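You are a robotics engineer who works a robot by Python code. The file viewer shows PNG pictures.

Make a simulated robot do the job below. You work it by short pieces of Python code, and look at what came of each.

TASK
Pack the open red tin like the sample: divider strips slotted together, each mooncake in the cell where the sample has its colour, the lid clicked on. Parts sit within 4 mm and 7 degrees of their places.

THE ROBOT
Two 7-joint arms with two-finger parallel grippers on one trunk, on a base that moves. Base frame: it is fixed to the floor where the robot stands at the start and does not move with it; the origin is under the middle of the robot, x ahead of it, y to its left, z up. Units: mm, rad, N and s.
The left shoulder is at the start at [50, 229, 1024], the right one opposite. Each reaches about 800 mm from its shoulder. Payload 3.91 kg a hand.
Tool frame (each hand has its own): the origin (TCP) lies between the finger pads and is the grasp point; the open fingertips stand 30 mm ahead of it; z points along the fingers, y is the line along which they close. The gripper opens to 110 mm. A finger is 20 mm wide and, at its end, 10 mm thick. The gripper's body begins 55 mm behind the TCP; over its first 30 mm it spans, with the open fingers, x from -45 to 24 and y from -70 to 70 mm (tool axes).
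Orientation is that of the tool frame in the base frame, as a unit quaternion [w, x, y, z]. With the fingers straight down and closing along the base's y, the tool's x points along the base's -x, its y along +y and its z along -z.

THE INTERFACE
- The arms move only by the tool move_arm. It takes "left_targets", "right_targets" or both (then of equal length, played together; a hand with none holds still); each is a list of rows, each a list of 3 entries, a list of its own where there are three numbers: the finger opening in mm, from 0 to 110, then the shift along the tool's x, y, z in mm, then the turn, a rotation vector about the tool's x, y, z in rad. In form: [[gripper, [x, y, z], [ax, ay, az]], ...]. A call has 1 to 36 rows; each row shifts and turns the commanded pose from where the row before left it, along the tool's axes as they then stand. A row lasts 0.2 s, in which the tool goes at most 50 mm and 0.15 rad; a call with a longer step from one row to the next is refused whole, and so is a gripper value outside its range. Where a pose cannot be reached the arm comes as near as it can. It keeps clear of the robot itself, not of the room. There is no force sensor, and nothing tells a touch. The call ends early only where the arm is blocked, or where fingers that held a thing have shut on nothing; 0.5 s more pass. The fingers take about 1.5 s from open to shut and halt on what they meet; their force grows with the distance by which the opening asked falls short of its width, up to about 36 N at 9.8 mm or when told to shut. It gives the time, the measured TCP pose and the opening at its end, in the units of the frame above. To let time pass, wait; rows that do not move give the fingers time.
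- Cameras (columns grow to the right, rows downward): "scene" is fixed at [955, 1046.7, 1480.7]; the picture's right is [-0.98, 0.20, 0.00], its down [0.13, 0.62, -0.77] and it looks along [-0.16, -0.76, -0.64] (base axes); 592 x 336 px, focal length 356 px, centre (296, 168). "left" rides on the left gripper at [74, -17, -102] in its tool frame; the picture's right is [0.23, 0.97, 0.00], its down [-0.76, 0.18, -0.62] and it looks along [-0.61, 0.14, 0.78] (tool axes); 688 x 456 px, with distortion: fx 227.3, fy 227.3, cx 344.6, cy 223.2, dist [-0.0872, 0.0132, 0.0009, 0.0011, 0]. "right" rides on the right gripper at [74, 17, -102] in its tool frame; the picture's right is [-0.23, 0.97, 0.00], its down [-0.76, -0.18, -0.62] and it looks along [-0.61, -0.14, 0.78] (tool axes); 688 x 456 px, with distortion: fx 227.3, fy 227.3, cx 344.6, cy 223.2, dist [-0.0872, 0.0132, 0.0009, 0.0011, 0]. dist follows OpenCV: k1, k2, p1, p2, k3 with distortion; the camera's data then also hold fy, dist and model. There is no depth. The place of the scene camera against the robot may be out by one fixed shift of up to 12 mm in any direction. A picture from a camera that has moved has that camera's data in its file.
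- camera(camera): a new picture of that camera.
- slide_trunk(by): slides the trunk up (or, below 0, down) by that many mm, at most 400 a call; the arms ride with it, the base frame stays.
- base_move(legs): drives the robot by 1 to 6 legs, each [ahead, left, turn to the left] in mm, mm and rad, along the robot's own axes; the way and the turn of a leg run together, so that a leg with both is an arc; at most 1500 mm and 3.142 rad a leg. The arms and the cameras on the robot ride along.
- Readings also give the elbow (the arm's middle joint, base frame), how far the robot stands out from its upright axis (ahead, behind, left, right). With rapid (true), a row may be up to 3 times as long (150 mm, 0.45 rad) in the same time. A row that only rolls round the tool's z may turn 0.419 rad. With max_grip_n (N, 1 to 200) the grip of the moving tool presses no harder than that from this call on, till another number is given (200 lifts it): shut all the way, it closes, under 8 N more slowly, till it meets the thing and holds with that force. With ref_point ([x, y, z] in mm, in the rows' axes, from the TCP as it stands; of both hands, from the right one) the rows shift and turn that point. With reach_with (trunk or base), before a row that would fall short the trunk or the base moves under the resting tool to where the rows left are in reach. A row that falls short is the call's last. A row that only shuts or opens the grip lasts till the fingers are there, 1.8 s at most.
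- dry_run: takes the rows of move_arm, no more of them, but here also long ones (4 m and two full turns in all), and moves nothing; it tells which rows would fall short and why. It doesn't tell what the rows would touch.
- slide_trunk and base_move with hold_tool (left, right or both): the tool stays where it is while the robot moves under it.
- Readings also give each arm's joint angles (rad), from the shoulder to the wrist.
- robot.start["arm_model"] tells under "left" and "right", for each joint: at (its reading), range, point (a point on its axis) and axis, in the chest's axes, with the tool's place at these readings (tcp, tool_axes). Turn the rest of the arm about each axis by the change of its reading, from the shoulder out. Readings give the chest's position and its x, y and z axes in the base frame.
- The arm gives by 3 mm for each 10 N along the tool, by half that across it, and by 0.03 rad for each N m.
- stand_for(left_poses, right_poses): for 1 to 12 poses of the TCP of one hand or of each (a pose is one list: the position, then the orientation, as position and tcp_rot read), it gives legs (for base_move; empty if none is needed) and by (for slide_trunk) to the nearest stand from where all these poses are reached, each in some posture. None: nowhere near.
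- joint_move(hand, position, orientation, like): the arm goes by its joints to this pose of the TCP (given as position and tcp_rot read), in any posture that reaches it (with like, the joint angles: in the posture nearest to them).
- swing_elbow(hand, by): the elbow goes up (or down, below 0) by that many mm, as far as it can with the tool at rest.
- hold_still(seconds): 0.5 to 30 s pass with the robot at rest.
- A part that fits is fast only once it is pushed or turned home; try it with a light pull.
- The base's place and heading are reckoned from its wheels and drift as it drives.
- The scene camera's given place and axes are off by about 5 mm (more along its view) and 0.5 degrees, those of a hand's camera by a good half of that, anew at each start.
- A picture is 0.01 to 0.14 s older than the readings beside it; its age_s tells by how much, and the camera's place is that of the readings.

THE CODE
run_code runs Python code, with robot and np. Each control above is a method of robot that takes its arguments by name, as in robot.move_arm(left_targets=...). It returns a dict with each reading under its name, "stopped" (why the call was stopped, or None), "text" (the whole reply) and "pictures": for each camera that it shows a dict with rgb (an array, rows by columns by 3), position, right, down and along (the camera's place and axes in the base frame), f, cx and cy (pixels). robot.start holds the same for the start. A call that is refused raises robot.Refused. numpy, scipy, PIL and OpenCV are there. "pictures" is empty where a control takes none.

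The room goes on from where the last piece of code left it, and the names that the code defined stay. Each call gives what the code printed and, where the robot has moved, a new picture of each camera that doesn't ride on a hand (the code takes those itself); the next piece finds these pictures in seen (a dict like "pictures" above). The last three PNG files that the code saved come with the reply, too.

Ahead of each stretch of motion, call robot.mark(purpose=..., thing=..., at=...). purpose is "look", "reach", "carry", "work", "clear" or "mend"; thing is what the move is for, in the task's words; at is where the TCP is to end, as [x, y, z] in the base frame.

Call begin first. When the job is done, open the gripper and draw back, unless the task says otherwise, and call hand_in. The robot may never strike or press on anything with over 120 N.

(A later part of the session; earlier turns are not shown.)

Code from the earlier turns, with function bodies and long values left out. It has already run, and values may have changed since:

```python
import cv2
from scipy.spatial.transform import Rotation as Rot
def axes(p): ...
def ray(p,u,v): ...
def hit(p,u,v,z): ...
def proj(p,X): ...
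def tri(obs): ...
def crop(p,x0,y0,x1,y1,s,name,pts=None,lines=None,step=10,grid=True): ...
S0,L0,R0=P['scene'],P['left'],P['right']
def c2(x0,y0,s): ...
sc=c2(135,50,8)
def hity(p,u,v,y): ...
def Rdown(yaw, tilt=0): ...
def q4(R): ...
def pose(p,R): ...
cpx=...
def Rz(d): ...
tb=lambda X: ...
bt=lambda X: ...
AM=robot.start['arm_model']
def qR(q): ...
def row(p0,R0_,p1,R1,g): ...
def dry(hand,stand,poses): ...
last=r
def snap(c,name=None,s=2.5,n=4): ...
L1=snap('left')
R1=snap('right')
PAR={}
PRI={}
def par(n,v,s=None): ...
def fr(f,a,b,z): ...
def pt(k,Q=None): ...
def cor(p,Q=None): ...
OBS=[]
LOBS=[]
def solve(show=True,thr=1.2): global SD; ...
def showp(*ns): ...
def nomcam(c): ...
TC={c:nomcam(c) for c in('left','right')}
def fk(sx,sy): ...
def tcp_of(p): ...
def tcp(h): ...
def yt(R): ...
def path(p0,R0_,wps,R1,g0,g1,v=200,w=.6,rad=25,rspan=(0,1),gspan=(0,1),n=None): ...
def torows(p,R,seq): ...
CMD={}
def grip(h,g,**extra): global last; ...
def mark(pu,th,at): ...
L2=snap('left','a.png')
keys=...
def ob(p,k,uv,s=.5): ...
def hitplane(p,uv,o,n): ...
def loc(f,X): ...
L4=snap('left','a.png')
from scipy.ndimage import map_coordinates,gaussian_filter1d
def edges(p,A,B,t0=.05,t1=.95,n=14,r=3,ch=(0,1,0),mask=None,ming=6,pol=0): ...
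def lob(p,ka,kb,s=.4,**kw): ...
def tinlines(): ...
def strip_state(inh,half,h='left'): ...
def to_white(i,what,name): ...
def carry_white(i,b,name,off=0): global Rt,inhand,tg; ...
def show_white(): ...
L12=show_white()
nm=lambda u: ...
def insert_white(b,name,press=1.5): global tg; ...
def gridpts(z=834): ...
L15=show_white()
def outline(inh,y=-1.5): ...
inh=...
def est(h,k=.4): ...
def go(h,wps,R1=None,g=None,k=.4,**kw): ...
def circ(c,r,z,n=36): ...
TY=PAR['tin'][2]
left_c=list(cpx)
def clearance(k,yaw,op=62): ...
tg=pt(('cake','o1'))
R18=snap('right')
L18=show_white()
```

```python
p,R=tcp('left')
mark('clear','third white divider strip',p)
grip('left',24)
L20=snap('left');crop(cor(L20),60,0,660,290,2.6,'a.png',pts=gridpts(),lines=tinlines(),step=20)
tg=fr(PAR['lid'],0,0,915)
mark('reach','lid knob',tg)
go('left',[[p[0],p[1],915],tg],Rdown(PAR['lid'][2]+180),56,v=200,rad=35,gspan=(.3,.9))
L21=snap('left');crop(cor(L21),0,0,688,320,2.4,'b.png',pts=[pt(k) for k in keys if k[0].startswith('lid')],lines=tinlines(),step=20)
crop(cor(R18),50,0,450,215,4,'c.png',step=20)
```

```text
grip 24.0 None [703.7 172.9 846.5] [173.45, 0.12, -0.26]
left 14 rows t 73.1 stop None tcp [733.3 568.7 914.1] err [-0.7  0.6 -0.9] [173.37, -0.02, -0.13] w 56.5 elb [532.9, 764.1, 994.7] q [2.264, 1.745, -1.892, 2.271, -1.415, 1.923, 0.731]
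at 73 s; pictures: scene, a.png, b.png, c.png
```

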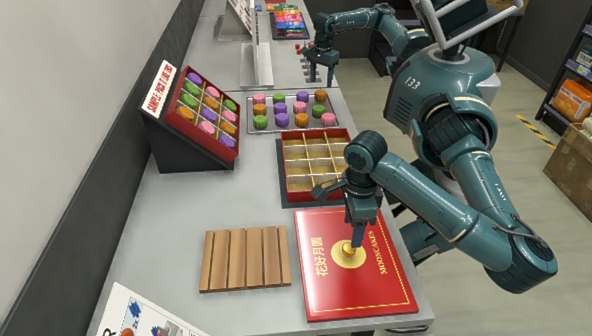

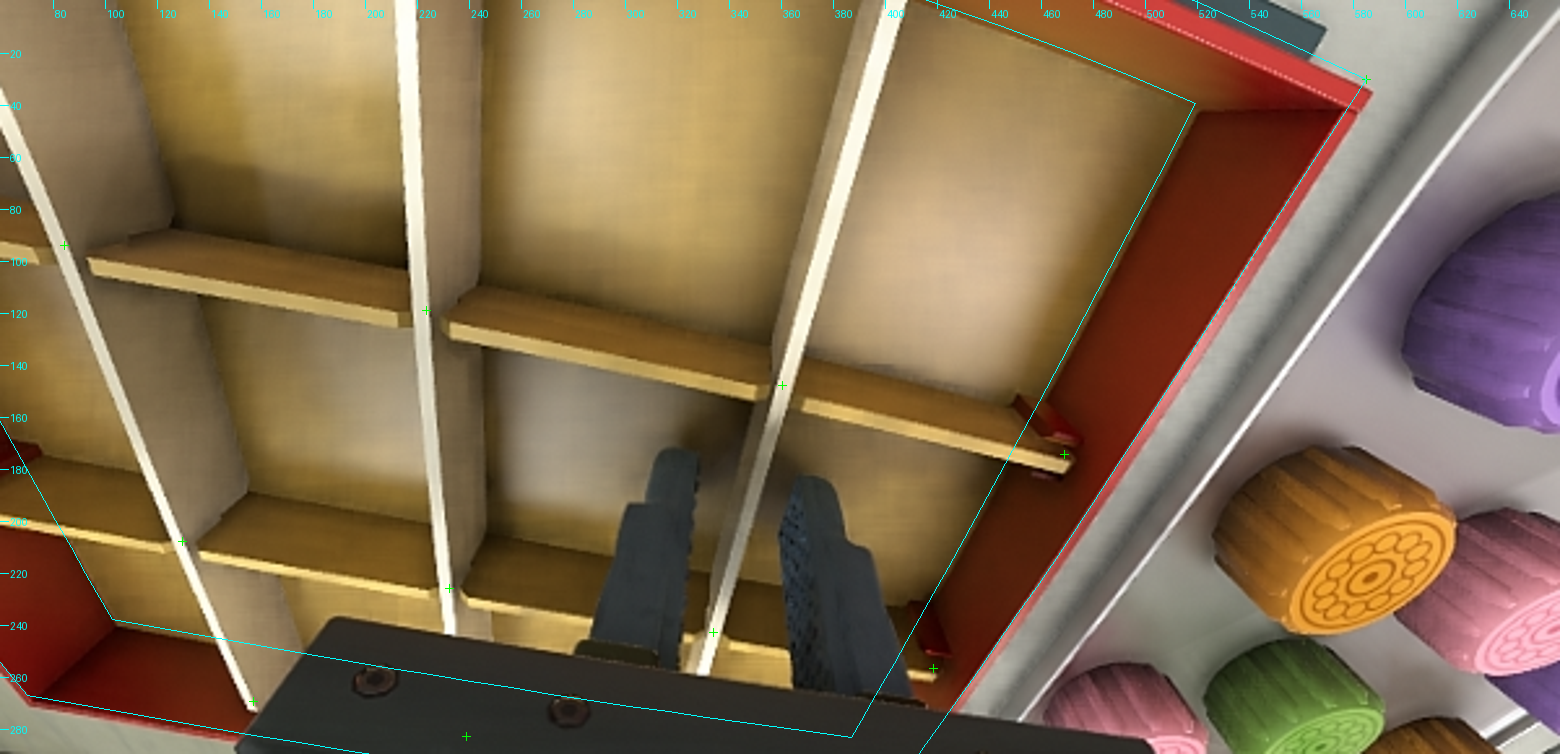

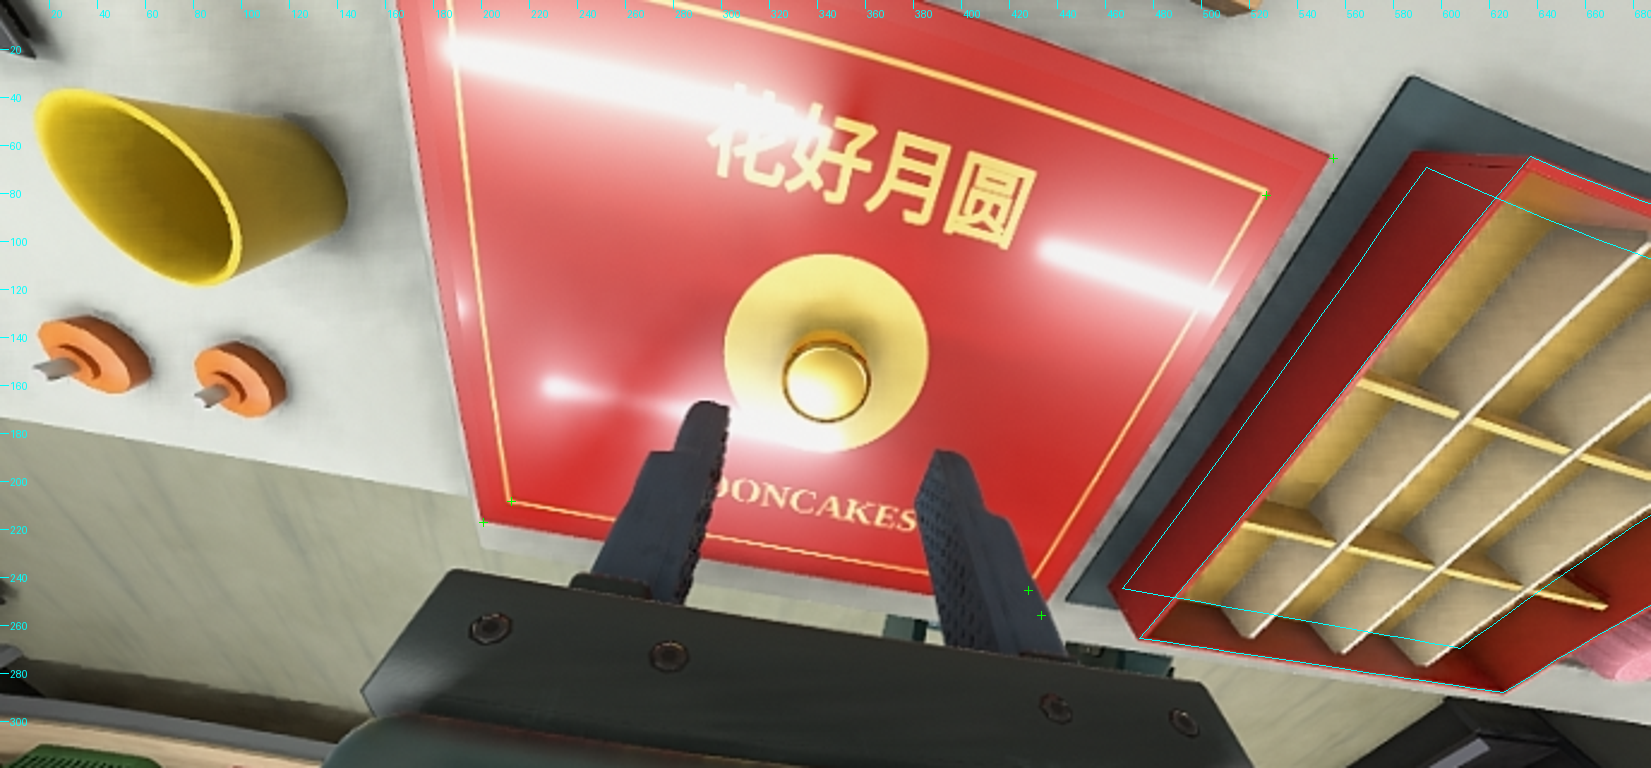

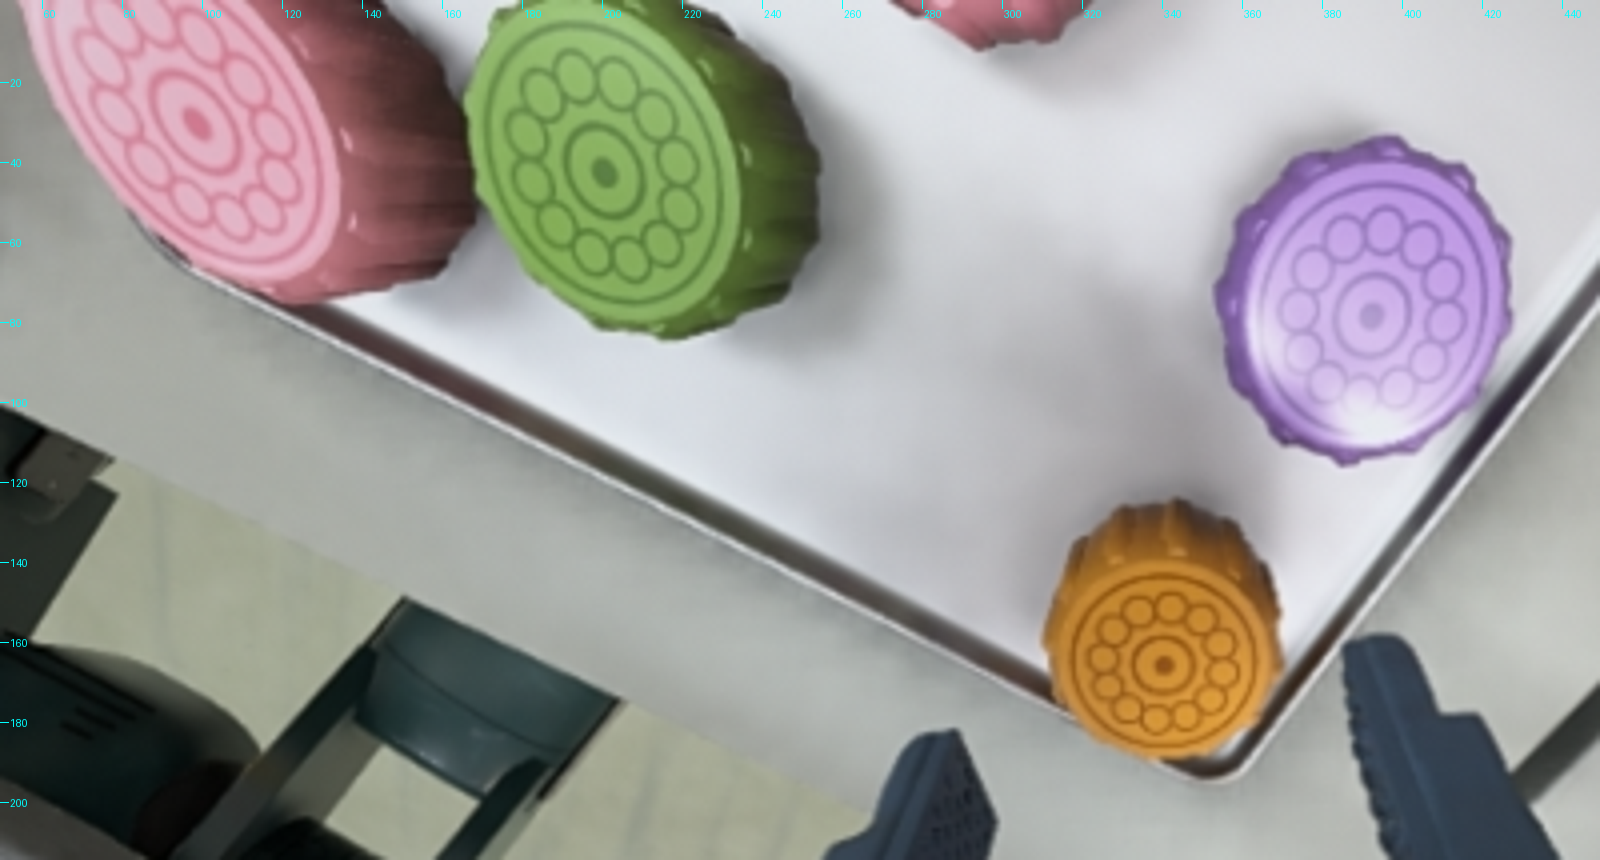

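```python
def joints(h,rd):
    m=AM[h];q=np.array(rd[h+'_joint angles'])-m['at'];M=np.eye(3);t=np.zeros(3);out=[]
    C=np.array(rd['chest axes']).T;c0=np.array(rd['chest position'])
    for j in range(7):
        a=np.array(m['axis'][j]);a/=np.linalg.norm(a);p=np.array(m['point'][j])
        out.append((C@(M@p+t)+c0,C@M@a))
        Rj=Rot.from_rotvec(a*q[j]).as_matrix();t=t+M@(p-Rj@p);M=M@Rj
    return out,C@(M@np.array(m['tcp'])+t)+c0
for p in(L1,L2,L4,L12,L18,L20,L21,R1,R18): print(p['cam'],joints(p['cam'],p['rd'])[1]-tcp_of(p)[0],np.array(p['rd'][p['cam']+'_position'])-tcp_of(p)[0])
par('j_left',np.zeros(7),.15);par('j_right',np.zeros(7),.15)
def cor(p,Q=None):
    Q=Q or PAR
    if 'A' not in p: p['A']=axes(p)
    A=p['A'];o=np.array(p['position'],float);m=Q['m_'+p['cam']]
    if p['cam']!='scene' and not str(p['id']).startswith('T'):
        if 'J' not in p: p['J']=np.array([np.r_[np.radians(np.cross(a,o-c)),a] for c,a in joints(p['cam'],p.get('rd',robot.start))[0]]).T
        e=p['J']@Q['j_'+p['cam']]+Q.get('n%s'%p['id'],0)
        A=A@cv2.Rodrigues(np.radians(e[3:]))[0].T;o=o+e[:3]
    o=o+A.T@m[:3];A=cv2.Rodrigues(np.radians(m[3:]))[0]@A
    if p.get('old') and p['cam']!='scene':
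        d=Q['odo'];M=cv2.Rodrigues(np.array([0,0,np.radians(d[2])]))[0];o=M@o+[d[0],d[1],0];A=A@M.T
    q=dict(p);q['position']=o;q['right'],q['down'],q['along']=A;q['A']=A;return q
def rect(c,f,z,a0,a1,b0,b1,res=.25):
    a=np.arange(a0,a1+1e-6,res);b=np.arange(b0,b1+1e-6,res);Aa,Bb=np.meshgrid(a,b,indexing='ij');t=np.radians(f[2])
    X=np.stack([f[0]+Aa*np.cos(t)-Bb*np.sin(t),f[1]+Aa*np.sin(t)+Bb*np.cos(t),np.full(Aa.shape,z)],-1).reshape(-1,3)
    uv=proj(c,X).reshape(len(a),len(b),2).astype(np.float32)
    return cv2.remap(c['rgb'],uv[...,0],uv[...,1],cv2.INTER_CUBIC),uv
A_=c2(50,0,4)
c=cor(R18);X=hit(c,*A_(604,173),PAR['cz'][0]);im,_=rect(c,[X[0],X[1],0],X[2],-26,26,-26,26)
g=im.astype(float).mean(2);yy,xx=np.mgrid[-104:105,-104:105];rr=np.hypot(xx,yy)
prof=np.array([g[(rr>=i-.5)&(rr<i+.5)].mean() for i in range(104)]);print(np.round(prof[::2]))
from scipy.ndimage import gaussian_filter
hp=lambda g:(g-gaussian_filter(g,5)).astype(np.float32)
TPL=hp(np.interp(rr,np.arange(104),prof))*(rr<76);TPL=TPL[26:-26,26:-26].astype(np.float32)
def findcake(c,X,r=8):
    im,_=rect(c,[X[0],X[1],0],X[2],-19.5-r,19.5+r,-19.5-r,19.5+r)
    g=hp(im.astype(float).mean(2));g=np.clip(g,-12,12);s=cv2.matchTemplate(g,TPL,cv2.TM_CCORR_NORMED);i,j=np.unravel_index(s.argmax(),s.shape)
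    return np.array([X[0]+i*.25-r,X[1]+j*.25-r,X[2]]),float(s.max())
def visible(p,u,m=8):
    if not(m<u[0]<688-m and m<u[1]<456-m): return False
    if p['cam']=='left': return not(u[1]>232-m+(u[0]-186)*.15 and 140<u[0]<540)
    return not(u[1]>220-m+(502-u[0])*.15 and 140<u[0]<560)
def obcakes(p,ks=None,thr=.33):
    c=cor(p)
    for k in ks or left_c:
        X=pt(('cake',k));cc=c['A']@(X-c['position'])
        if cc[2]<=0 or np.hypot(*cc[:2])/cc[2]>2.1 or not visible(p,proj(c,X)[0]): continue
        Y,s=findcake(c,X);print(p['id'],k,(Y-X)[:2],round(s,2))
        if s>thr: ob(p,('cake',k),proj(c,Y)[0],.3)
def addnoise():
    for o in OBS+LOBS:
        p=o[0];n='n%s'%p['id']
        if p['cam']!='scene' and not str(p['id']).startswith('T'):
            if n not in PAR: PAR[n]=np.zeros(6)
            PRI[n]=(np.zeros(6),np.array([.6]*3+[.1]*3))
for p in(R18,L18,L15,L12): obcakes(p)
ob(L21,('lidline',1,-1),c2(0,0,2.4)(1266,192));ob(L21,('lidline',-1,1),c2(0,0,2.4)(509,501))
addnoise()
import time;t0=time.time();solve(thr=1.5);print(time.time()-t0);showp('m_left','m_right','j_left','j_right','cz','tin','tind','lid','lidd')
for n in PAR:
    if n[0]=='n': print(n,np.round(PAR[n],2).tolist())
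```

```text
left [-1.7 -1.6 -1.8] [-1.  -0.6 -1.2]
left [-1.6 -1.5 -2.3] [-1.9 -1.3 -1.6]
left [-1.7 -1.2 -2. ] [-2.3 -1.1 -0.4]
left [-1.5  1.2 -2.8] [-0.2  0.7 -1.5]
left [-0.7  0.3 -1.8] [-1.1 -0.4 -1.7]
left [ 1.7  1.1 -2. ] [-0.  -1.1 -2.1]
left [ 0.  -0.3 -1.7] [-0.5 -1.  -1.7]
right [-0.7 -1.5 -1. ] [ 0.5 -1.  -1.1]
right [ 1.2  0.7 -2. ] [ 1.2 -1.3 -0.7]
[ 97.  96.  95.  97. 115. 134. 137. 136. 136. 138. 130. 106.  98. 119.
 136. 139. 137. 125. 112. 115. 123. 128. 132. 132. 133. 130. 128. 127.
 125. 120. 123. 135. 140. 141. 137. 118. 108. 125. 142. 144. 144. 138.
 113.  94.  95. 101. 101.  98.  95.  95.  96.  96.]
32 v1 [-3.2 -3. ] 0.56
32 o1 [-3.2 -2.2] 0.64
32 g2 [-2.2 -2.2] 0.63
32 p3 [-1.8 -2.8] 0.55
33 v1 [-0.2 -4.5] 0.45
33 o1 [-0.8 -4. ] 0.35
33 p2 [ 0.  -2.8] 0.56
33 g2 [-0.2 -2. ] 0.56
33 v3 [ 0.5 -2.2] 0.58
33 o3 [ 0.2 -2. ] 0.61
33 p3 [-0.5 -1.8] 0.48
27 o1 [ 0.5 -1.8] 0.32
27 p2 [ 0.5 -0.5] 0.49
27 g2 [ 0.5 -0.8] 0.48
27 o3 [ 0.5 -0.8] 0.61
27 p3 [ 0. -1.] 0.47
22 o1 [-2.  -5.2] 0.15
22 g2 [-1.2 -2.8] 0.37
22 o3 [-0.8 -2.8] 0.52
22 p3 [-1.5 -2.5] 0.4
cost 113.7 674
L0 ('cake', 'p3') [-1.8 -0.2]
12.038399696350098
m_left [-1.25, -0.9, -2.98, 0.05, -0.33, -0.09] +- [0.28, 0.4, 0.7, 0.07, 0.09, 0.09]
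m_right [4.21, 2.87, 0.25, 0.06, 0.14, -0.11] +- [0.44, 0.55, 0.76, 0.17, 0.14, 0.12]
j_left [0.01, -0.08, 0.03, 0.09, 0.02, 0.01, -0.03] +- [0.09, 0.1, 0.09, 0.1, 0.07, 0.08, 0.12]
j_right [0.12, 0.03, -0.03, 0.06, -0.07, -0.07, 0.0] +- [0.12, 0.11, 0.12, 0.12, 0.12, 0.12, 0.13]
cz [836.22] +- [0.98]
tin [712.57, 242.7, -6.59] +- [0.55, 0.51, 0.1]
tind [108.12, 143.3, 840.43, 806.58, 3.57] +- [0.28, 0.28, 0.94, 0.99, 0.2]
lid [733.8, 568.46, -6.65] +- [0.65, 0.62, 0.12]
lidd [112.09, 147.13, 812.06, 95.95, 131.42] +- [0.41, 0.39, 0.98, 0.31, 0.34]
n3 [-0.64, -0.16, 0.52, -0.01, 0.03, -0.05]
n4 [-0.28, -0.28, 0.13, -0.03, 0.05, -0.06]
nR0 [0.35, -0.1, 0.24, -0.01, -0.08, -0.09]
nL0 [-0.34, 0.11, 0.2, 0.02, 0.02, 0.04]
n5 [0.12, 0.17, -0.68, 0.05, 0.01, 0.03]
n6 [-0.14, 0.1, -0.02, 0.01, 0.01, 0.0]
n13 [0.11, -0.47, 0.06, -0.03, -0.01, -0.01]
n20 [-0.06, -0.1, -0.39, -0.03, 0.0, 0.01]
n32 [0.51, 0.68, -0.31, 0.07, -0.05, 0.13]
n33 [0.12, 0.13, -0.26, 0.0, 0.02, -0.02]
n27 [0.1, -0.01, 0.28, -0.08, -0.02, -0.01]
n22 [0.68, 0.02, 0.23, 0.02, -0.08, 0.01]
n36 [-0.03, -0.1, -0.35, -0.02, -0.02, -0.02]
n7 [-0.48, 0.05, 0.25, 0.04, 0.0, 0.01]
at 73 s; pictures: none, as the robot has not moved
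```

```python
def corm(p):
    q=dict(p);q['id']='T';return cor(q)
CZ=836.5;TY=PAR['tin'][2]
OFF={'tray':np.zeros(3),'tin':np.zeros(3)}
NAME={'o':'orange mooncake','v':'purple mooncake','g':'green mooncake','p':'pink mooncake'}
def cake_pred(k): X=pt(('cake',k))+OFF['tray'];X[2]=CZ;return X
def pick(k):
    global inh,zg,PG
    p=snap('right',n=2);X,s=findcake(corm(p),cake_pred(k));print(k,'seen',X-cake_pred(k),round(s,2));assert s>.35
    OFF['tray']=(X-pt(('cake',k)))*[1,1,0]
    tg=X+[0,0,12];mark('reach',NAME[k[0]],tg)
    go('right',[tg],CMD['right'][1],v=110,quiet=True)
    grip('right',0,max_grip_n=12)
    PG=snap('right',n=2);t,R=tcp_of(PG);Y,s=findcake(corm(PG),X);inh=R.inv().apply(Y-t);zg=t[2]
    print('in hand',inh,round(s,2),'moved',Y-X)
    assert 38<last['right_width']<50 and s>.3
    left_c.remove(k)
pick('o1')
crop(corm(PG),220,60,480,280,4,'a.png',pts=[tcp_of(PG)[0]+tcp_of(PG)[1].apply(inh)])
```

```text
o1 seen [ 0.2 -0.8  0. ] 0.65
grip 47.6 None [ 601.6 -154.8  848.1] [-141.42, 0.0, -0.06]
in hand [ 1.5 -0.1 11.6] 0.63 moved [0.8 1.  0. ]
at 76 s; pictures: scene, a.png
```

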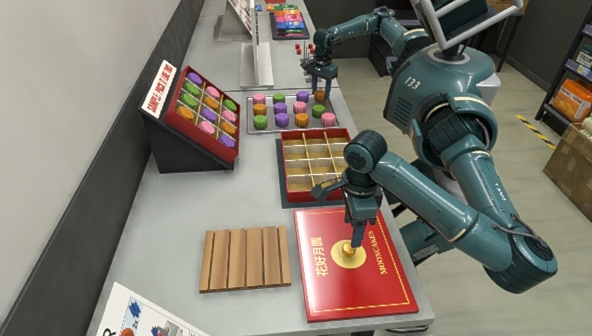

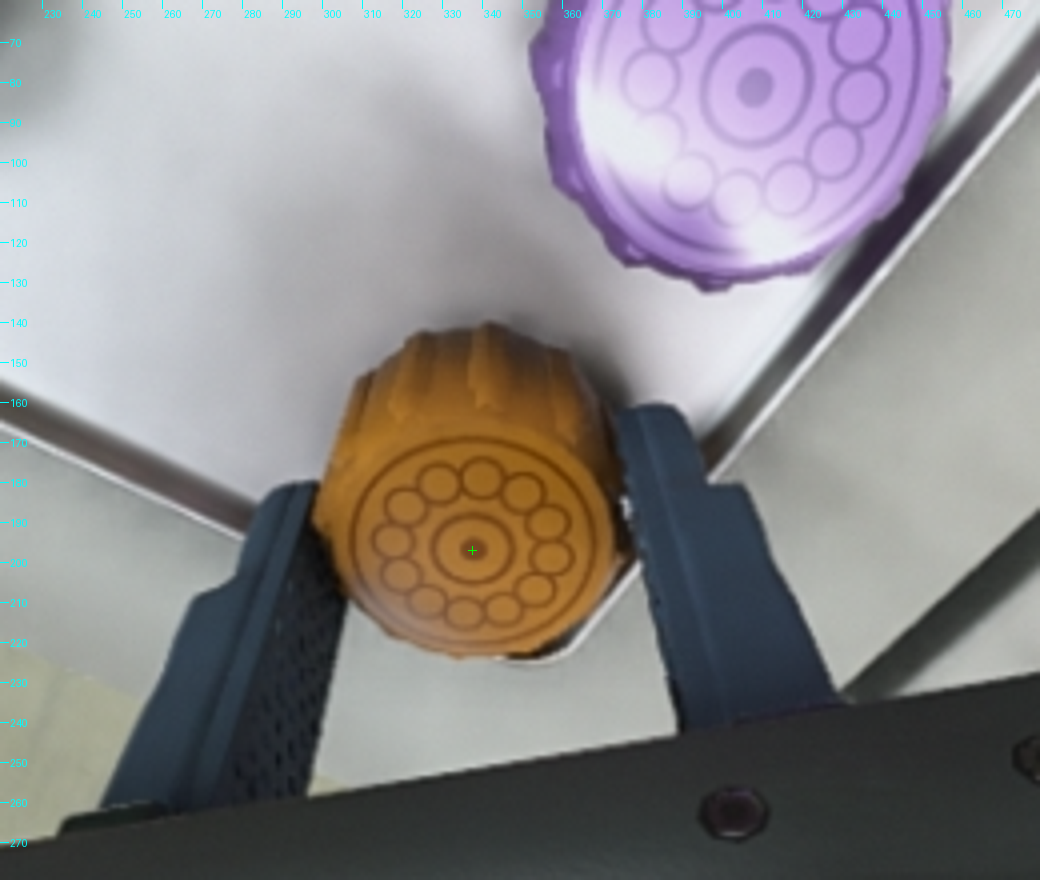

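```python
CA=[-70.4,0,70.4];CB=[-105.6,-35.2,35.2,105.6]
SAMPLE=[['g','p','o','v'],['p','o','v','p'],['v','g','g','o']]
def handmask(w):
    m=np.zeros((456,688),np.uint8);c=cor(TC['right'])
    def hull(Pp): cv2.fillConvexPoly(m,cv2.convexHull(np.round(proj(c,Pp)).astype(np.int32)),1)
    for s in(-1,1): hull([[x,s*(w/2+y),z] for x in(-10,10) for y in(0,14) for z in(-55,30)])
    hull([[25*np.cos(t),25*np.sin(t),z] for t in np.linspace(0,6.28,24) for z in(10,44)])
    cv2.fillPoly(m,[np.array([[80,456],[80,400],[143,325],[172,272],[500,219],[540,215],[560,280],[640,400],[640,456]],np.int32)],1)
    m[:2]=1;m[:,:2]=1;m[:,-2:]=1
    return cv2.dilate(m,np.ones((5,5)))
HM=handmask(50)
def gridfit(p,i,j,verbose=True,zs=833.8,zr=840.7):
    c=corm(p);f=PAR['tin']+[OFF['tin'][0],OFF['tin'][1],0];res={0:[],1:[]}
    segs=[(0,a,b,'gold') for a in(-35.2,35.2) for b in CB]+[(1,a,b,'white') for b in(-70.4,0,70.4) for a in CA]+[(0,a,b,'rim') for a in(-106.5,106.5) for b in CB]+[(1,a,b,'rim') for b in(-141.7,141.7) for a in CA]
    for ax,a,b,t in segs:
        if np.hypot(a-CA[i],b-CB[j])>112: continue
        z=zr if t=='rim' else zs
        cc=c['A']@(fr(f,a,b,z)-c['position'])
        if cc[2]<=0 or np.hypot(*cc[:2])/cc[2]>1.7: continue
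        im,uv=rect(c,f,z,a-9,a+9,b-27,b+27) if ax==0 else rect(c,f,z,a-27,a+27,b-9,b+9)
        bad=cv2.remap(HM,uv[...,0],uv[...,1],cv2.INTER_NEAREST,borderValue=1)>0
        if ax==1: im=im.transpose(1,0,2);bad=bad.T
        ok=~bad[12:-12].any(0)
        if ok.sum()<50: continue
        im=np.median(im[:,ok].astype(float),1)
        g={'gold':im[:,0]+im[:,1],'white':im.sum(1),'rim':2*im[:,0]-2*im[:,1]+im[:,2]*0}[t]
        d=gaussian_filter1d(g,1.5,order=1);s=np.minimum(d[:-12],-d[12:])*2+(d[:-12]-d[12:])*.25;s[:8]=-9;s[-8:]=-9;k=s.argmax()
        if s[k]>3: res[ax].append(((k+6)*.25-9,t[0],round(a),round(b),round(s[k])))
    if verbose: print(res)
    o=[np.median([r[0] for r in res[ax]]) for ax in(0,1)]
    o=[np.mean([r[0] for r in res[ax] if abs(r[0]-o[ax])<1.6]) for ax in(0,1)]
    X=fr(f,o[0],o[1],0);return np.array([X[0],X[1],f[2]]),o,[len(res[0]),len(res[1])]
def celltg(f,i,j,z): 
    X=fr(f,CA[i],CB[j],0)-Rdown(TY-135).apply([inh[0]*.5,inh[1]*.5,0]);X[2]=z;return X
def carry(k,i,j,hz=884):
    assert SAMPLE[i][j]==k[0]
    f=PAR['tin']+[OFF['tin'][0],OFF['tin'][1],0];p,R=tcp('right');tg=celltg(f,i,j,hz)
    mark('carry',NAME[k[0]],[tg[0],tg[1],zg])
    go('right',[[p[0],p[1],912],[tg[0],tg[1],912],tg],Rdown(TY-135),v=200,rad=26,rspan=(.2,.9))
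def showcell(p,f,name):
    ln=[(fr(f,a,-138,833.8),fr(f,a,138,833.8)) for a in(-35.2,35.2)]+[(fr(f,-103,b,833.8),fr(f,103,b,833.8)) for b in(-70.4,0,70.4)]
    cs=[fr(f,108*a,143.2*b,840.7) for a,b in[(1,1),(1,-1),(-1,-1),(-1,1)]]
    ln+=[(cs[n],cs[(n+1)%4]) for n in range(4)];c=corm(p);l2=[]
    for A,B in ln:
        Pp=np.linspace(A,B,29)
        for u,v in list(zip(Pp[:-1],Pp[1:]))[::2]:
            cc=c['A']@(u-c['position'])
            if cc[2]>0 and np.hypot(*cc[:2])/cc[2]<2: l2.append((u,v))
    crop(c,130,0,560,290,2.4,name,lines=l2,grid=False)
carry('o1',1,1,888)
PH=snap('right',n=2);f,o,n=gridfit(PH,1,1);print(o,n);showcell(PH,f,'a.png')
t,R=tcp_of(PH);Y,s=findcake(corm(PH),t+R.apply(inh));print(R.inv().apply(Y-t),s)
```

```text
right 14 rows t 79.3 stop None tcp [706.7 207.2 886.8] err [-1.3 -0.  -1.2] [-141.39, 0.0, 0.07] w 47.6 elb [624.1, -76.4, 1128.3] q [1.92, 0.122, -1.737, 1.799, -1.255, 1.382, 0.667]
{0: [(np.float64(-1.75), 'g', -35, 35, 35), (np.float64(-2.0), 'g', 35, -106, 86), (np.float64(-2.25), 'g', 35, -35, 66), (np.float64(-2.5), 'g', 35, 35, 68), (np.float64(-2.25), 'r', 106, -35, 61)], 1: [(np.float64(0.0), 'w', 70, -70, 117), (np.float64(-0.25), 'w', 0, 0, 146), (np.float64(0.0), 'w', 70, 0, 185), (np.float64(-1.5), 'w', 0, 70, 126)]}
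[np.float64(-2.15), np.float64(-0.4375)] [5, 4]
[ 1.5 -0.1 11.6] 0.63370281457901
at 79 s; pictures: scene, a.png
```

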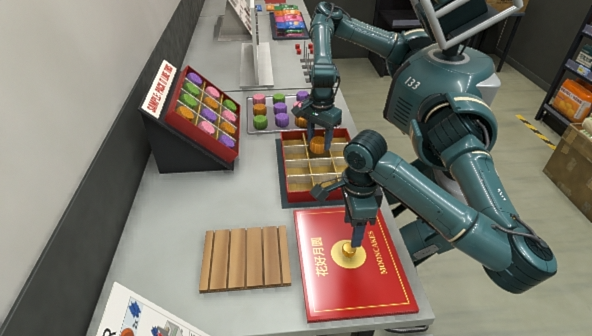

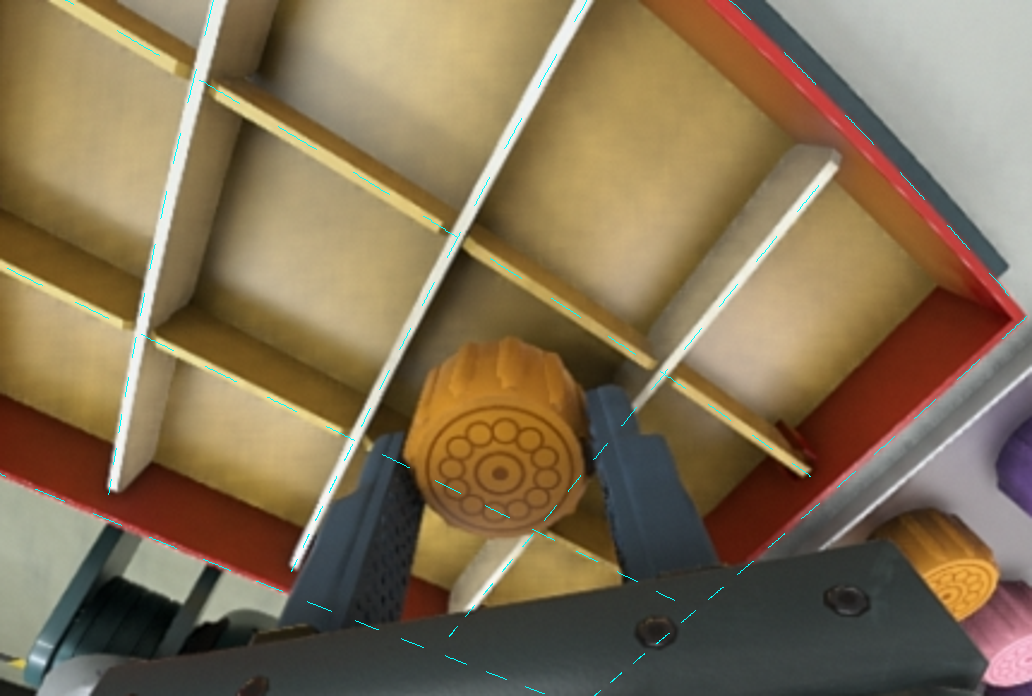

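```python
def lower(i,j,f):
    global PL
    OFF['tin']=(f-PAR['tin'])*[1,1,0]
    tg=celltg(f,i,j,zg+.3)
    go('right',[[tg[0],tg[1],874],tg],Rdown(TY-135),v=60,rad=4)
    return measure(i,j)
def measure(i,j):
    global PL
    PL=snap('right',n=2);f2,o,n=gridfit(PL,i,j,verbose=False)
    t,R=tcp_of(PL);Y,s=findcake(corm(PL),t+R.apply(inh));e=loc(f2,Y)-[CA[i],CB[j],0]
    print('grid',np.array(o),n,'inhand',R.inv().apply(Y-t),round(s,2),'cake in cell',e,'tcp in cell',loc(f2,t)-[CA[i],CB[j],0])
    return f2,e
f2,e=lower(1,1,f);showcell(PL,f2,'a.png')
```

```text
right 5 rows t 80.4 stop None tcp [706.9 208.  851.7] err [1.2 0.9 3.3] [-141.96, -0.07, 0.16] w 47.6 elb [628.1, -77.6, 1111.6] q [1.864, 0.113, -1.794, 1.82, -1.328, 1.321, 0.702]
grid [1.8 1.4] [4, 4] inhand [ 1.7  0.  11.6] 0.61 cake in cell [  0.1   0.3 840.1] tcp in cell [ -1.2  -0.9 851.7]
at 80 s; pictures: scene, a.png
```

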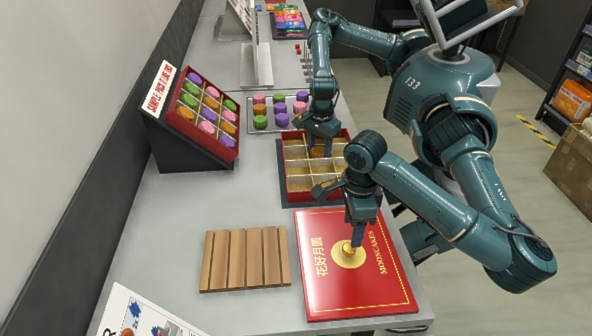

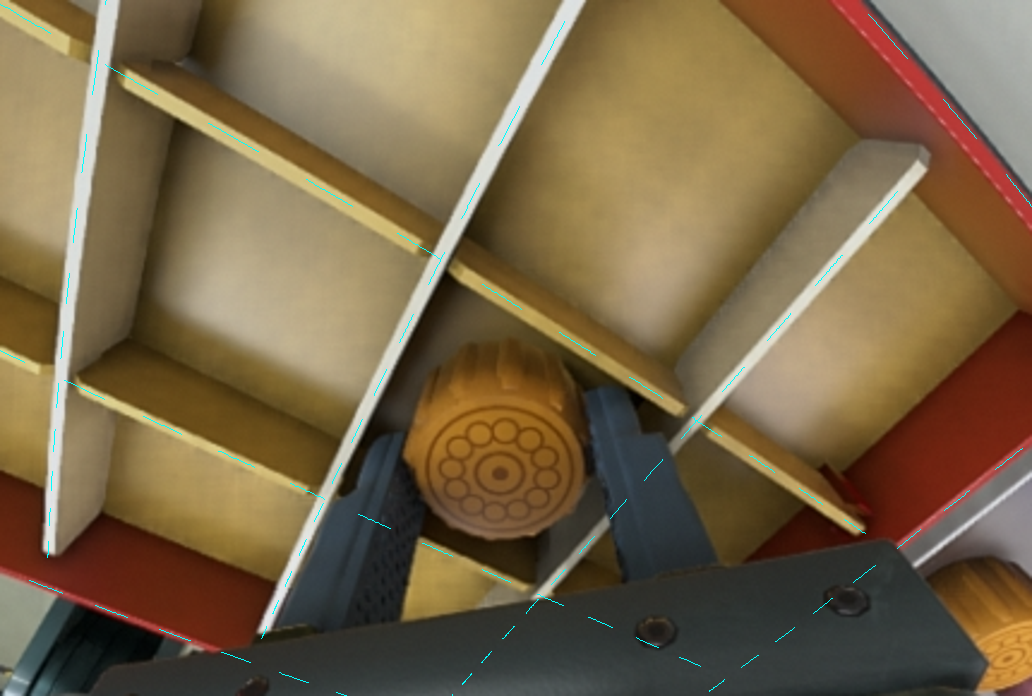

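```python
def release(k,i,j,f2):
    global PR
    p,R=tcp('right');mark('clear',NAME[k[0]],p)
    grip('right',53)
    PR=snap('right',n=2);f3,o,n=gridfit(PR,i,j,verbose=False)
    best=max([findcake(corm(PR),fr(f3,CA[i],CB[j],z)) for z in(834,836,838,839,840,842,844)],key=lambda r:r[1])
    Y,s=findcake(corm(PR),fr(f3,CA[i],CB[j],839))
    print('released: grid',np.array(o),'cake',loc(f3,Y)-[CA[i],CB[j],0],round(s,2),'best z',best[0][2])
def nextcake(k,yaw=-135):
    print(k,'clearance',round(clearance(k,yaw),1));assert clearance(k,yaw)>4
    p,R=est('right');tg=cake_pred(k);tg[2]=880
    mark('reach',NAME[k[0]],[tg[0],tg[1],848])
    go('right',[[p[0],p[1],908],[tg[0],tg[1],908],tg],Rdown(TY+yaw),62,v=210,rad=26,rspan=(.2,.9),gspan=(.25,.6))
release('o1',1,1,f2);showcell(PR,f2,'a.png')
nextcake('v1')
L22=snap('left');crop(cor(L22),500,100,688,310,5,'b.png',pts=[fr(PAR['tin'],0,-35.2,z) for z in(836,840)]+gridpts())
```

```text
grip 53.0 None [705.3 207.6 847.9] [-141.89, -0.1, 0.16]
released: grid [-0.2  0.5] cake [ -0.7  -0.1 839. ] 0.57 best z 840.0
v1 clearance 40.8
right 13 rows t 84.1 stop None tcp [ 671.  -160.1  881. ] err [-0.8 -0.8  1. ] [-141.78, 0.05, -0.15] w 61.7 elb [399.3, -282.2, 1069.9] q [1.92, 1.168, -1.841, 1.948, -1.426, 1.573, -0.182]
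at 84 s; pictures: scene, a.png, b.png
```

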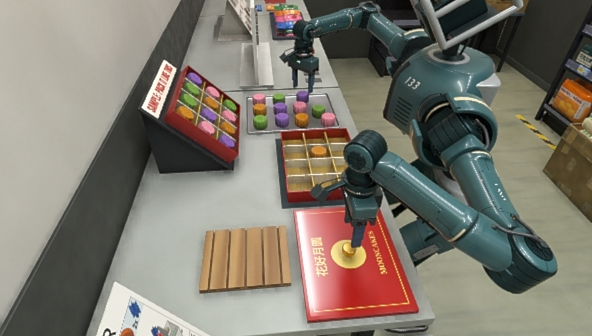

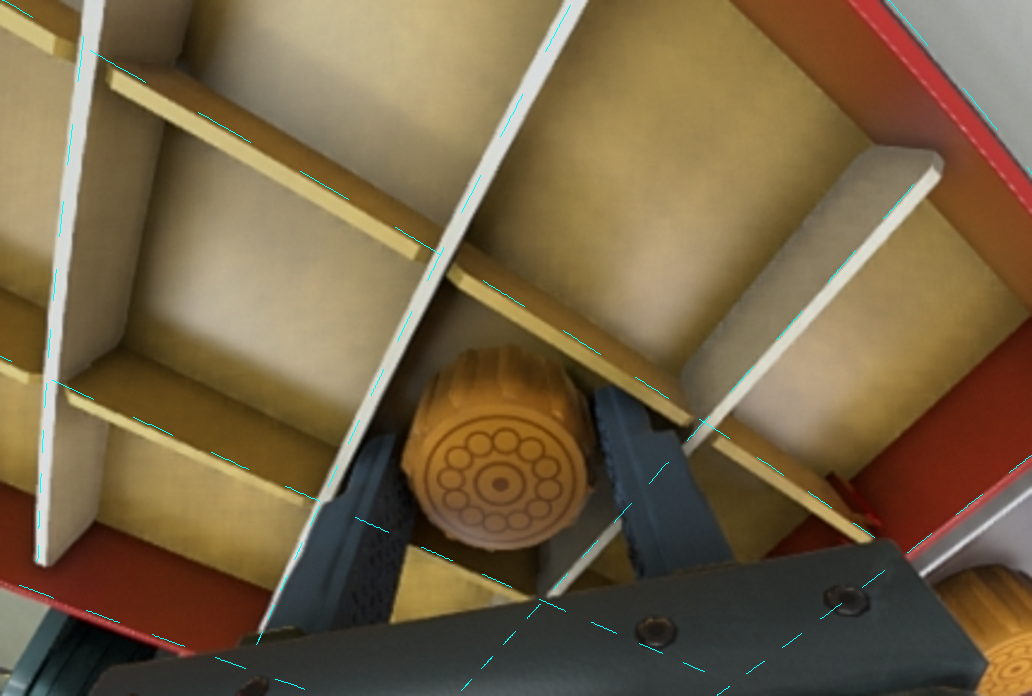

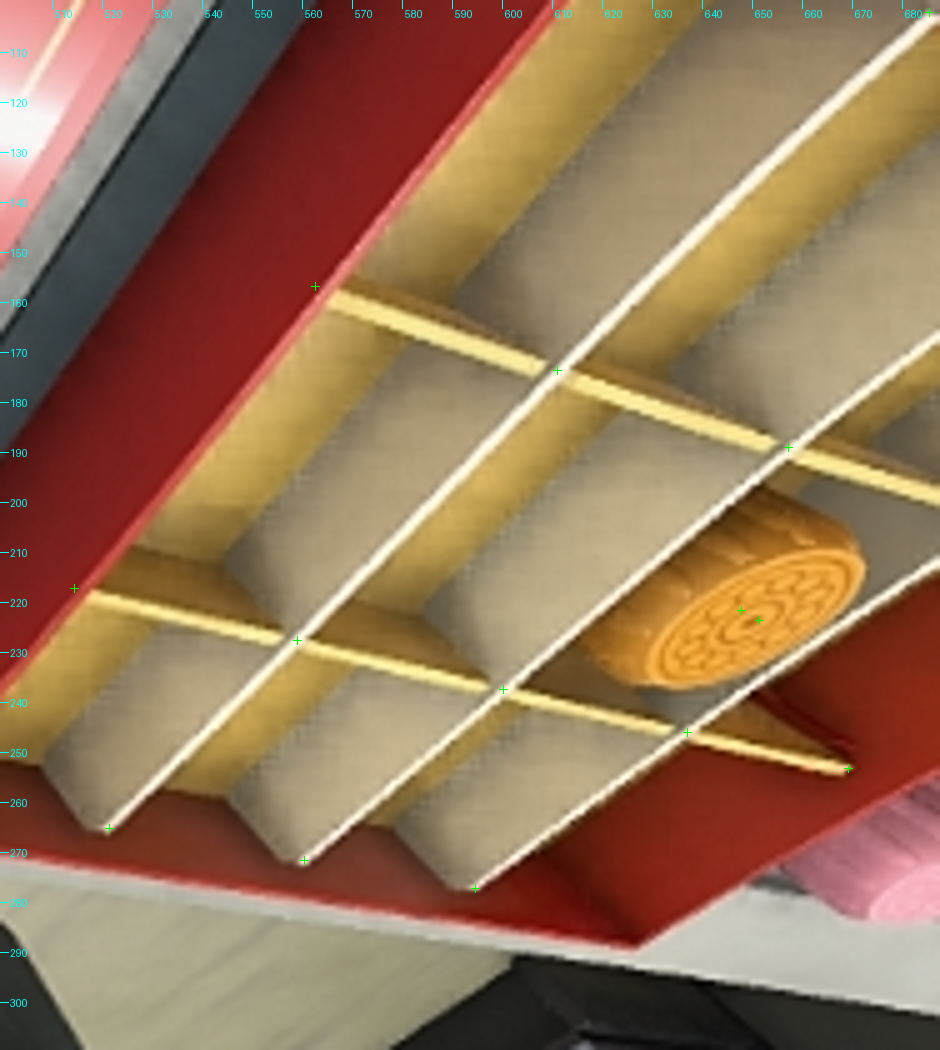

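```python
HIST=[np.array([-2.15,-.44]),np.array([-.35,.96]),np.array([-2.35,.06])]
def lower(i,j,f):
    OFF['tin']=.5*OFF['tin']+.5*(f-PAR['tin'])*[1,1,0]
    tg=celltg(.35*(PAR['tin']+OFF['tin'])+.65*f,i,j,zg+2.8)
    go('right',[[tg[0],tg[1],878],tg],Rdown(TY-135),v=55,rad=3,k=.6)
    return measure(i,j)
OFF['tin']=np.array([-1.6,.4,0])
pick('v1');carry('v1',0,3,886)
PH=snap('right',n=2);f,o,n=gridfit(PH,0,3);print(o,n);showcell(PH,f,'a.png')
```

```text
v1 seen [-1.2  0.8  0. ] 0.64
grip 47.7 None [ 671.7 -157.8  849.5] [-141.33, -0.1, -0.11]
in hand [ 0.1 -0.3 13. ] 0.61 moved [1. 1. 0.]
right 17 rows t 90.8 stop None tcp [653.5 356.9 884.9] err [ 0.3  1.  -1.1] [-141.51, -0.0, -0.12] w 47.7 elb [633.6, 60.9, 1131.7] q [1.969, -0.323, -1.672, 1.58, -1.185, 1.353, 0.888]
{0: [(np.float64(0.5), 'g', -35, 35, 44), (np.float64(0.5), 'g', -35, 106, 53), (np.float64(0.5), 'g', 35, 106, 101)], 1: [(np.float64(0.5), 'w', -70, 0, 87), (np.float64(0.25), 'w', 0, 70, 111), (np.float64(0.25), 'r', -70, 142, 36), (np.float64(0.25), 'r', 0, 142, 60)]}
[np.float64(0.5), np.float64(0.3125)] [3, 4]
at 91 s; pictures: scene, a.png
```

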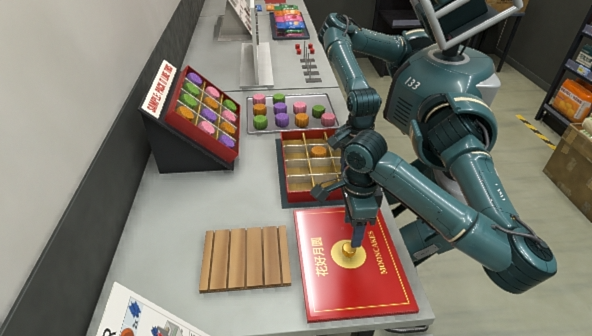

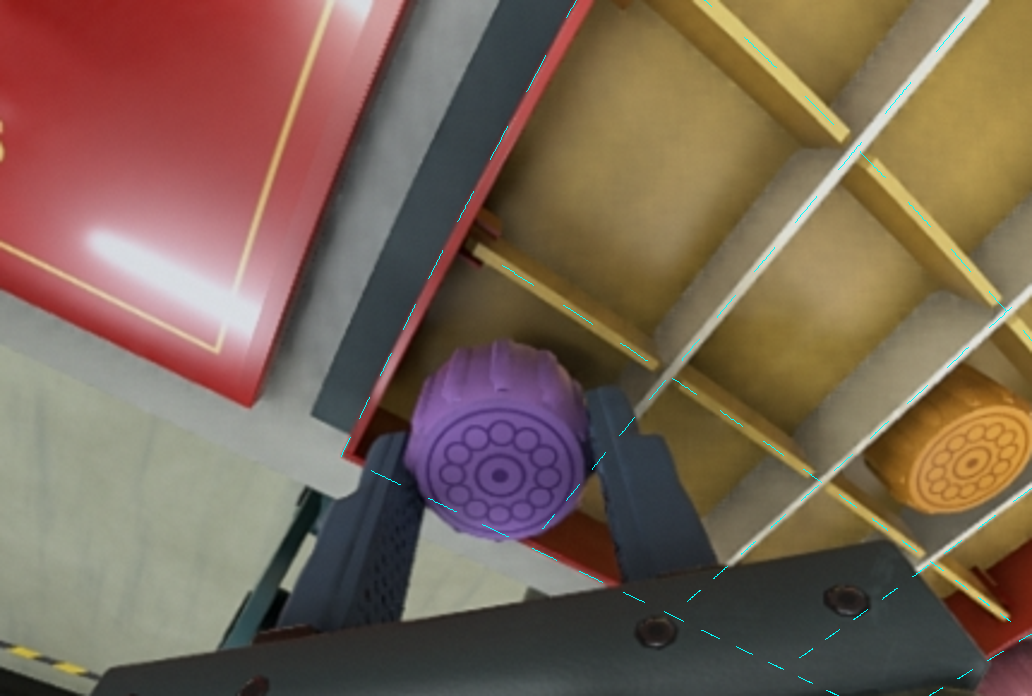

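```python
def finish(k,i,j,f):
    f2,e=lower(i,j,f)
    assert np.hypot(e[0],e[1])<2.5 and e[2]<842.5,'check'
    release(k,i,j,f2);return f2
f2=finish('v1',0,3,f);showcell(PR,f2,'a.png')
nextcake('p3',-117)
```

```text
right 5 rows t 92.3 stop None tcp [653.1 355.4 852.6] err [-0.6 -0.8  0.3] [-141.48, -0.06, -0.16] w 47.7 elb [635.5, 64.3, 1118.3] q [1.922, -0.34, -1.738, 1.592, -1.23, 1.293, 0.904]
grid [-0.5 -1.2] [2, 3] inhand [ 0.1 -0.3 13. ] 0.61 cake in cell [  0.1   0.5 839.6] tcp in cell [  0.2   0.3 852.6]
grip 52.7 None [652.7 355.3 852.4] [-141.94, -0.02, -0.19]
released: grid [-0.9 -1. ] cake [  0.5   0.3 839. ] 0.62 best z 840.0
p3 clearance 8.7
right 12 rows t 95.6 stop None tcp [621.3  19.  880. ] err [-0.4 -1.9  0. ] [-123.45, -0.02, 0.21] w 62.0 elb [479.9, -248.0, 1098.7] q [1.932, 0.852, -1.775, 2.325, -1.351, 1.459, 0.175]
at 96 s; pictures: scene, a.png
```

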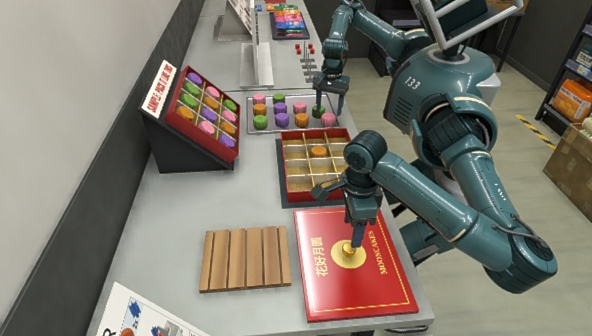

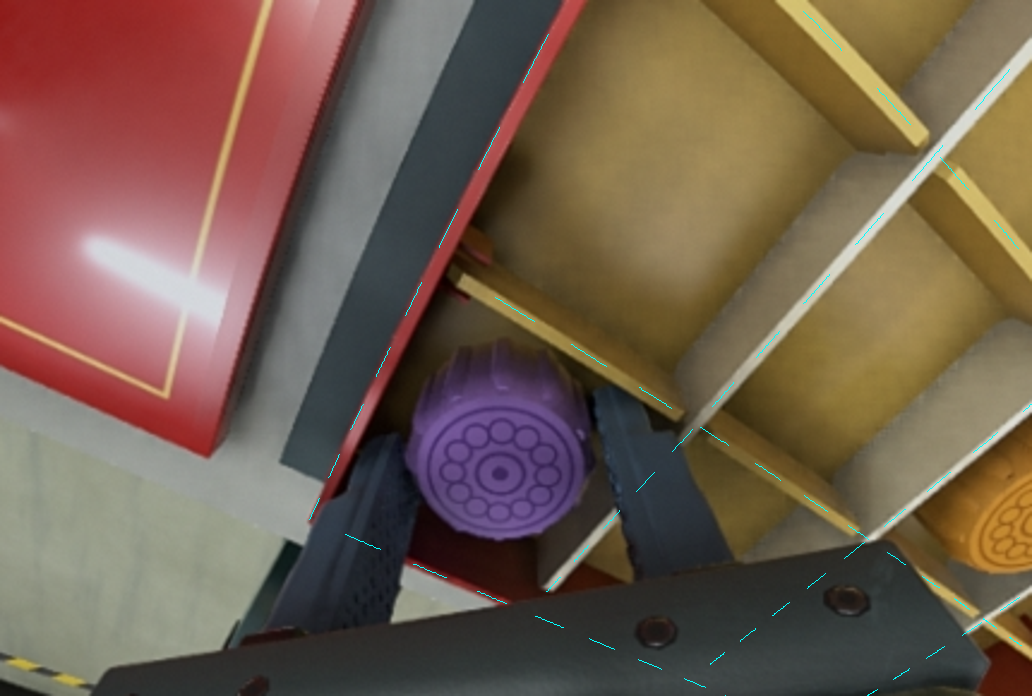

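```python
def do(k,i,j,img):
    global PH,f,f2
    pick(k);carry(k,i,j,886)
    PH=snap('right',n=2);f,o,n=gridfit(PH,i,j,verbose=False);print('hover grid',np.array(o),n)
    if not(min(n)>=2 and np.max(np.abs(o))<3.5): showcell(PH,f,img);gridfit(PH,i,j);raise Exception('check the grid fit')
    f2=finish(k,i,j,f);showcell(PR,f2,img)
do('p3',0,1,'a.png');nextcake('g2')
do('g2',0,0,'b.png');nextcake('o3')
```

```text
p3 seen [-0.2 -0.5  0. ] 0.65
grip 48.6 None [621.3  20.4 848.8] [-123.61, 0.03, 0.2]
in hand [-0.1 -0.1 12.3] 0.65 moved [-0.2  0.   0. ]
right 9 rows t 100.7 stop None tcp [637.9 215.4 885.3] err [ 0.6 -0.9 -0.7] [-141.36, 0.19, -0.32] w 48.6 elb [617.6, -76.8, 1142.9] q [1.962, 0.131, -1.709, 2.032, -1.246, 1.33, 0.881]
hover grid [ 0.5 -0.8] [5, 4]
right 5 rows t 102.1 stop None tcp [637.2 216.6 852.7] err [-0.4  1.   1.1] [-141.66, -0.07, -0.08] w 48.6 elb [621.8, -71.9, 1128.2] q [1.927, 0.106, -1.787, 2.046, -1.323, 1.262, 0.916]
grid [-1.6 -0.2] [4, 4] inhand [-0.1 -0.1 12.3] 0.63 cake in cell [  1.1   0.9 840.4] tcp in cell [  1.3   0.9 852.7]
grip 53.3 None [637.2 216.7 852.6] [-141.66, -0.06, -0.06]
released: grid [-1.2 -0.2] cake [ -0.1   0.5 839. ] 0.58 best z 840.0
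g2 clearance 5.8
right 10 rows t 104.9 stop None tcp [639.  -40.4 879.2] err [-0.3  1.  -0.8] [-141.73, -0.06, 0.12] w 62.1 elb [441.4, -268.0, 1084.6] q [1.946, 1.007, -1.826, 2.234, -1.374, 1.499, 0.25]
g2 seen [0.5 1.  0. ] 0.65
grip 48.1 None [638.9 -41.2 849.4] [-141.67, 0.0, 0.1]
in hand [-0.3 -0.2 12.9] 0.6 moved [-1.2 -0.8  0. ]
right 9 rows t 109.8 stop None tcp [630.  145.3 884.6] err [ 0.4 -0.6 -1.4] [-141.76, -0.1, 0.01] w 48.1 elb [583.1, -147.6, 1139.6] q [1.976, 0.372, -1.751, 2.192, -1.274, 1.335, 0.805]
hover grid [-0.1 -1.3] [4, 4]
right 5 rows t 111.0 stop None tcp [629.9 144.9 852.5] err [0.5 0.  0.3] [-141.61, 0.04, 0.09] w 48.1 elb [592.1, -143.1, 1121.6] q [1.92, 0.36, -1.813, 2.208, -1.37, 1.286, 0.834]
grid [-0.1  0.1] [3, 4] inhand [-0.3 -0.2 12.9] 0.58 cake in cell [  0.4  -0.4 839.6] tcp in cell [  0.8  -0.4 852.5]
grip 52.8 None [629.9 145.  852.5] [-141.6, 0.04, 0.1]
released: grid [-0.2  0.1] cake [  0.8  -0.2 839. ] 0.6 best z 840.0
o3 clearance 11.5
right 8 rows t 113.7 stop None tcp [711.9   5.4 879.5] err [-0.2  0.5 -0.5] [-141.56, 0.02, -0.13] w 62.0 elb [523.1, -222.9, 1101.4] q [1.913, 0.71, -1.829, 1.972, -1.344, 1.445, 0.265]
at 114 s; pictures: scene, a.png, b.png
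```

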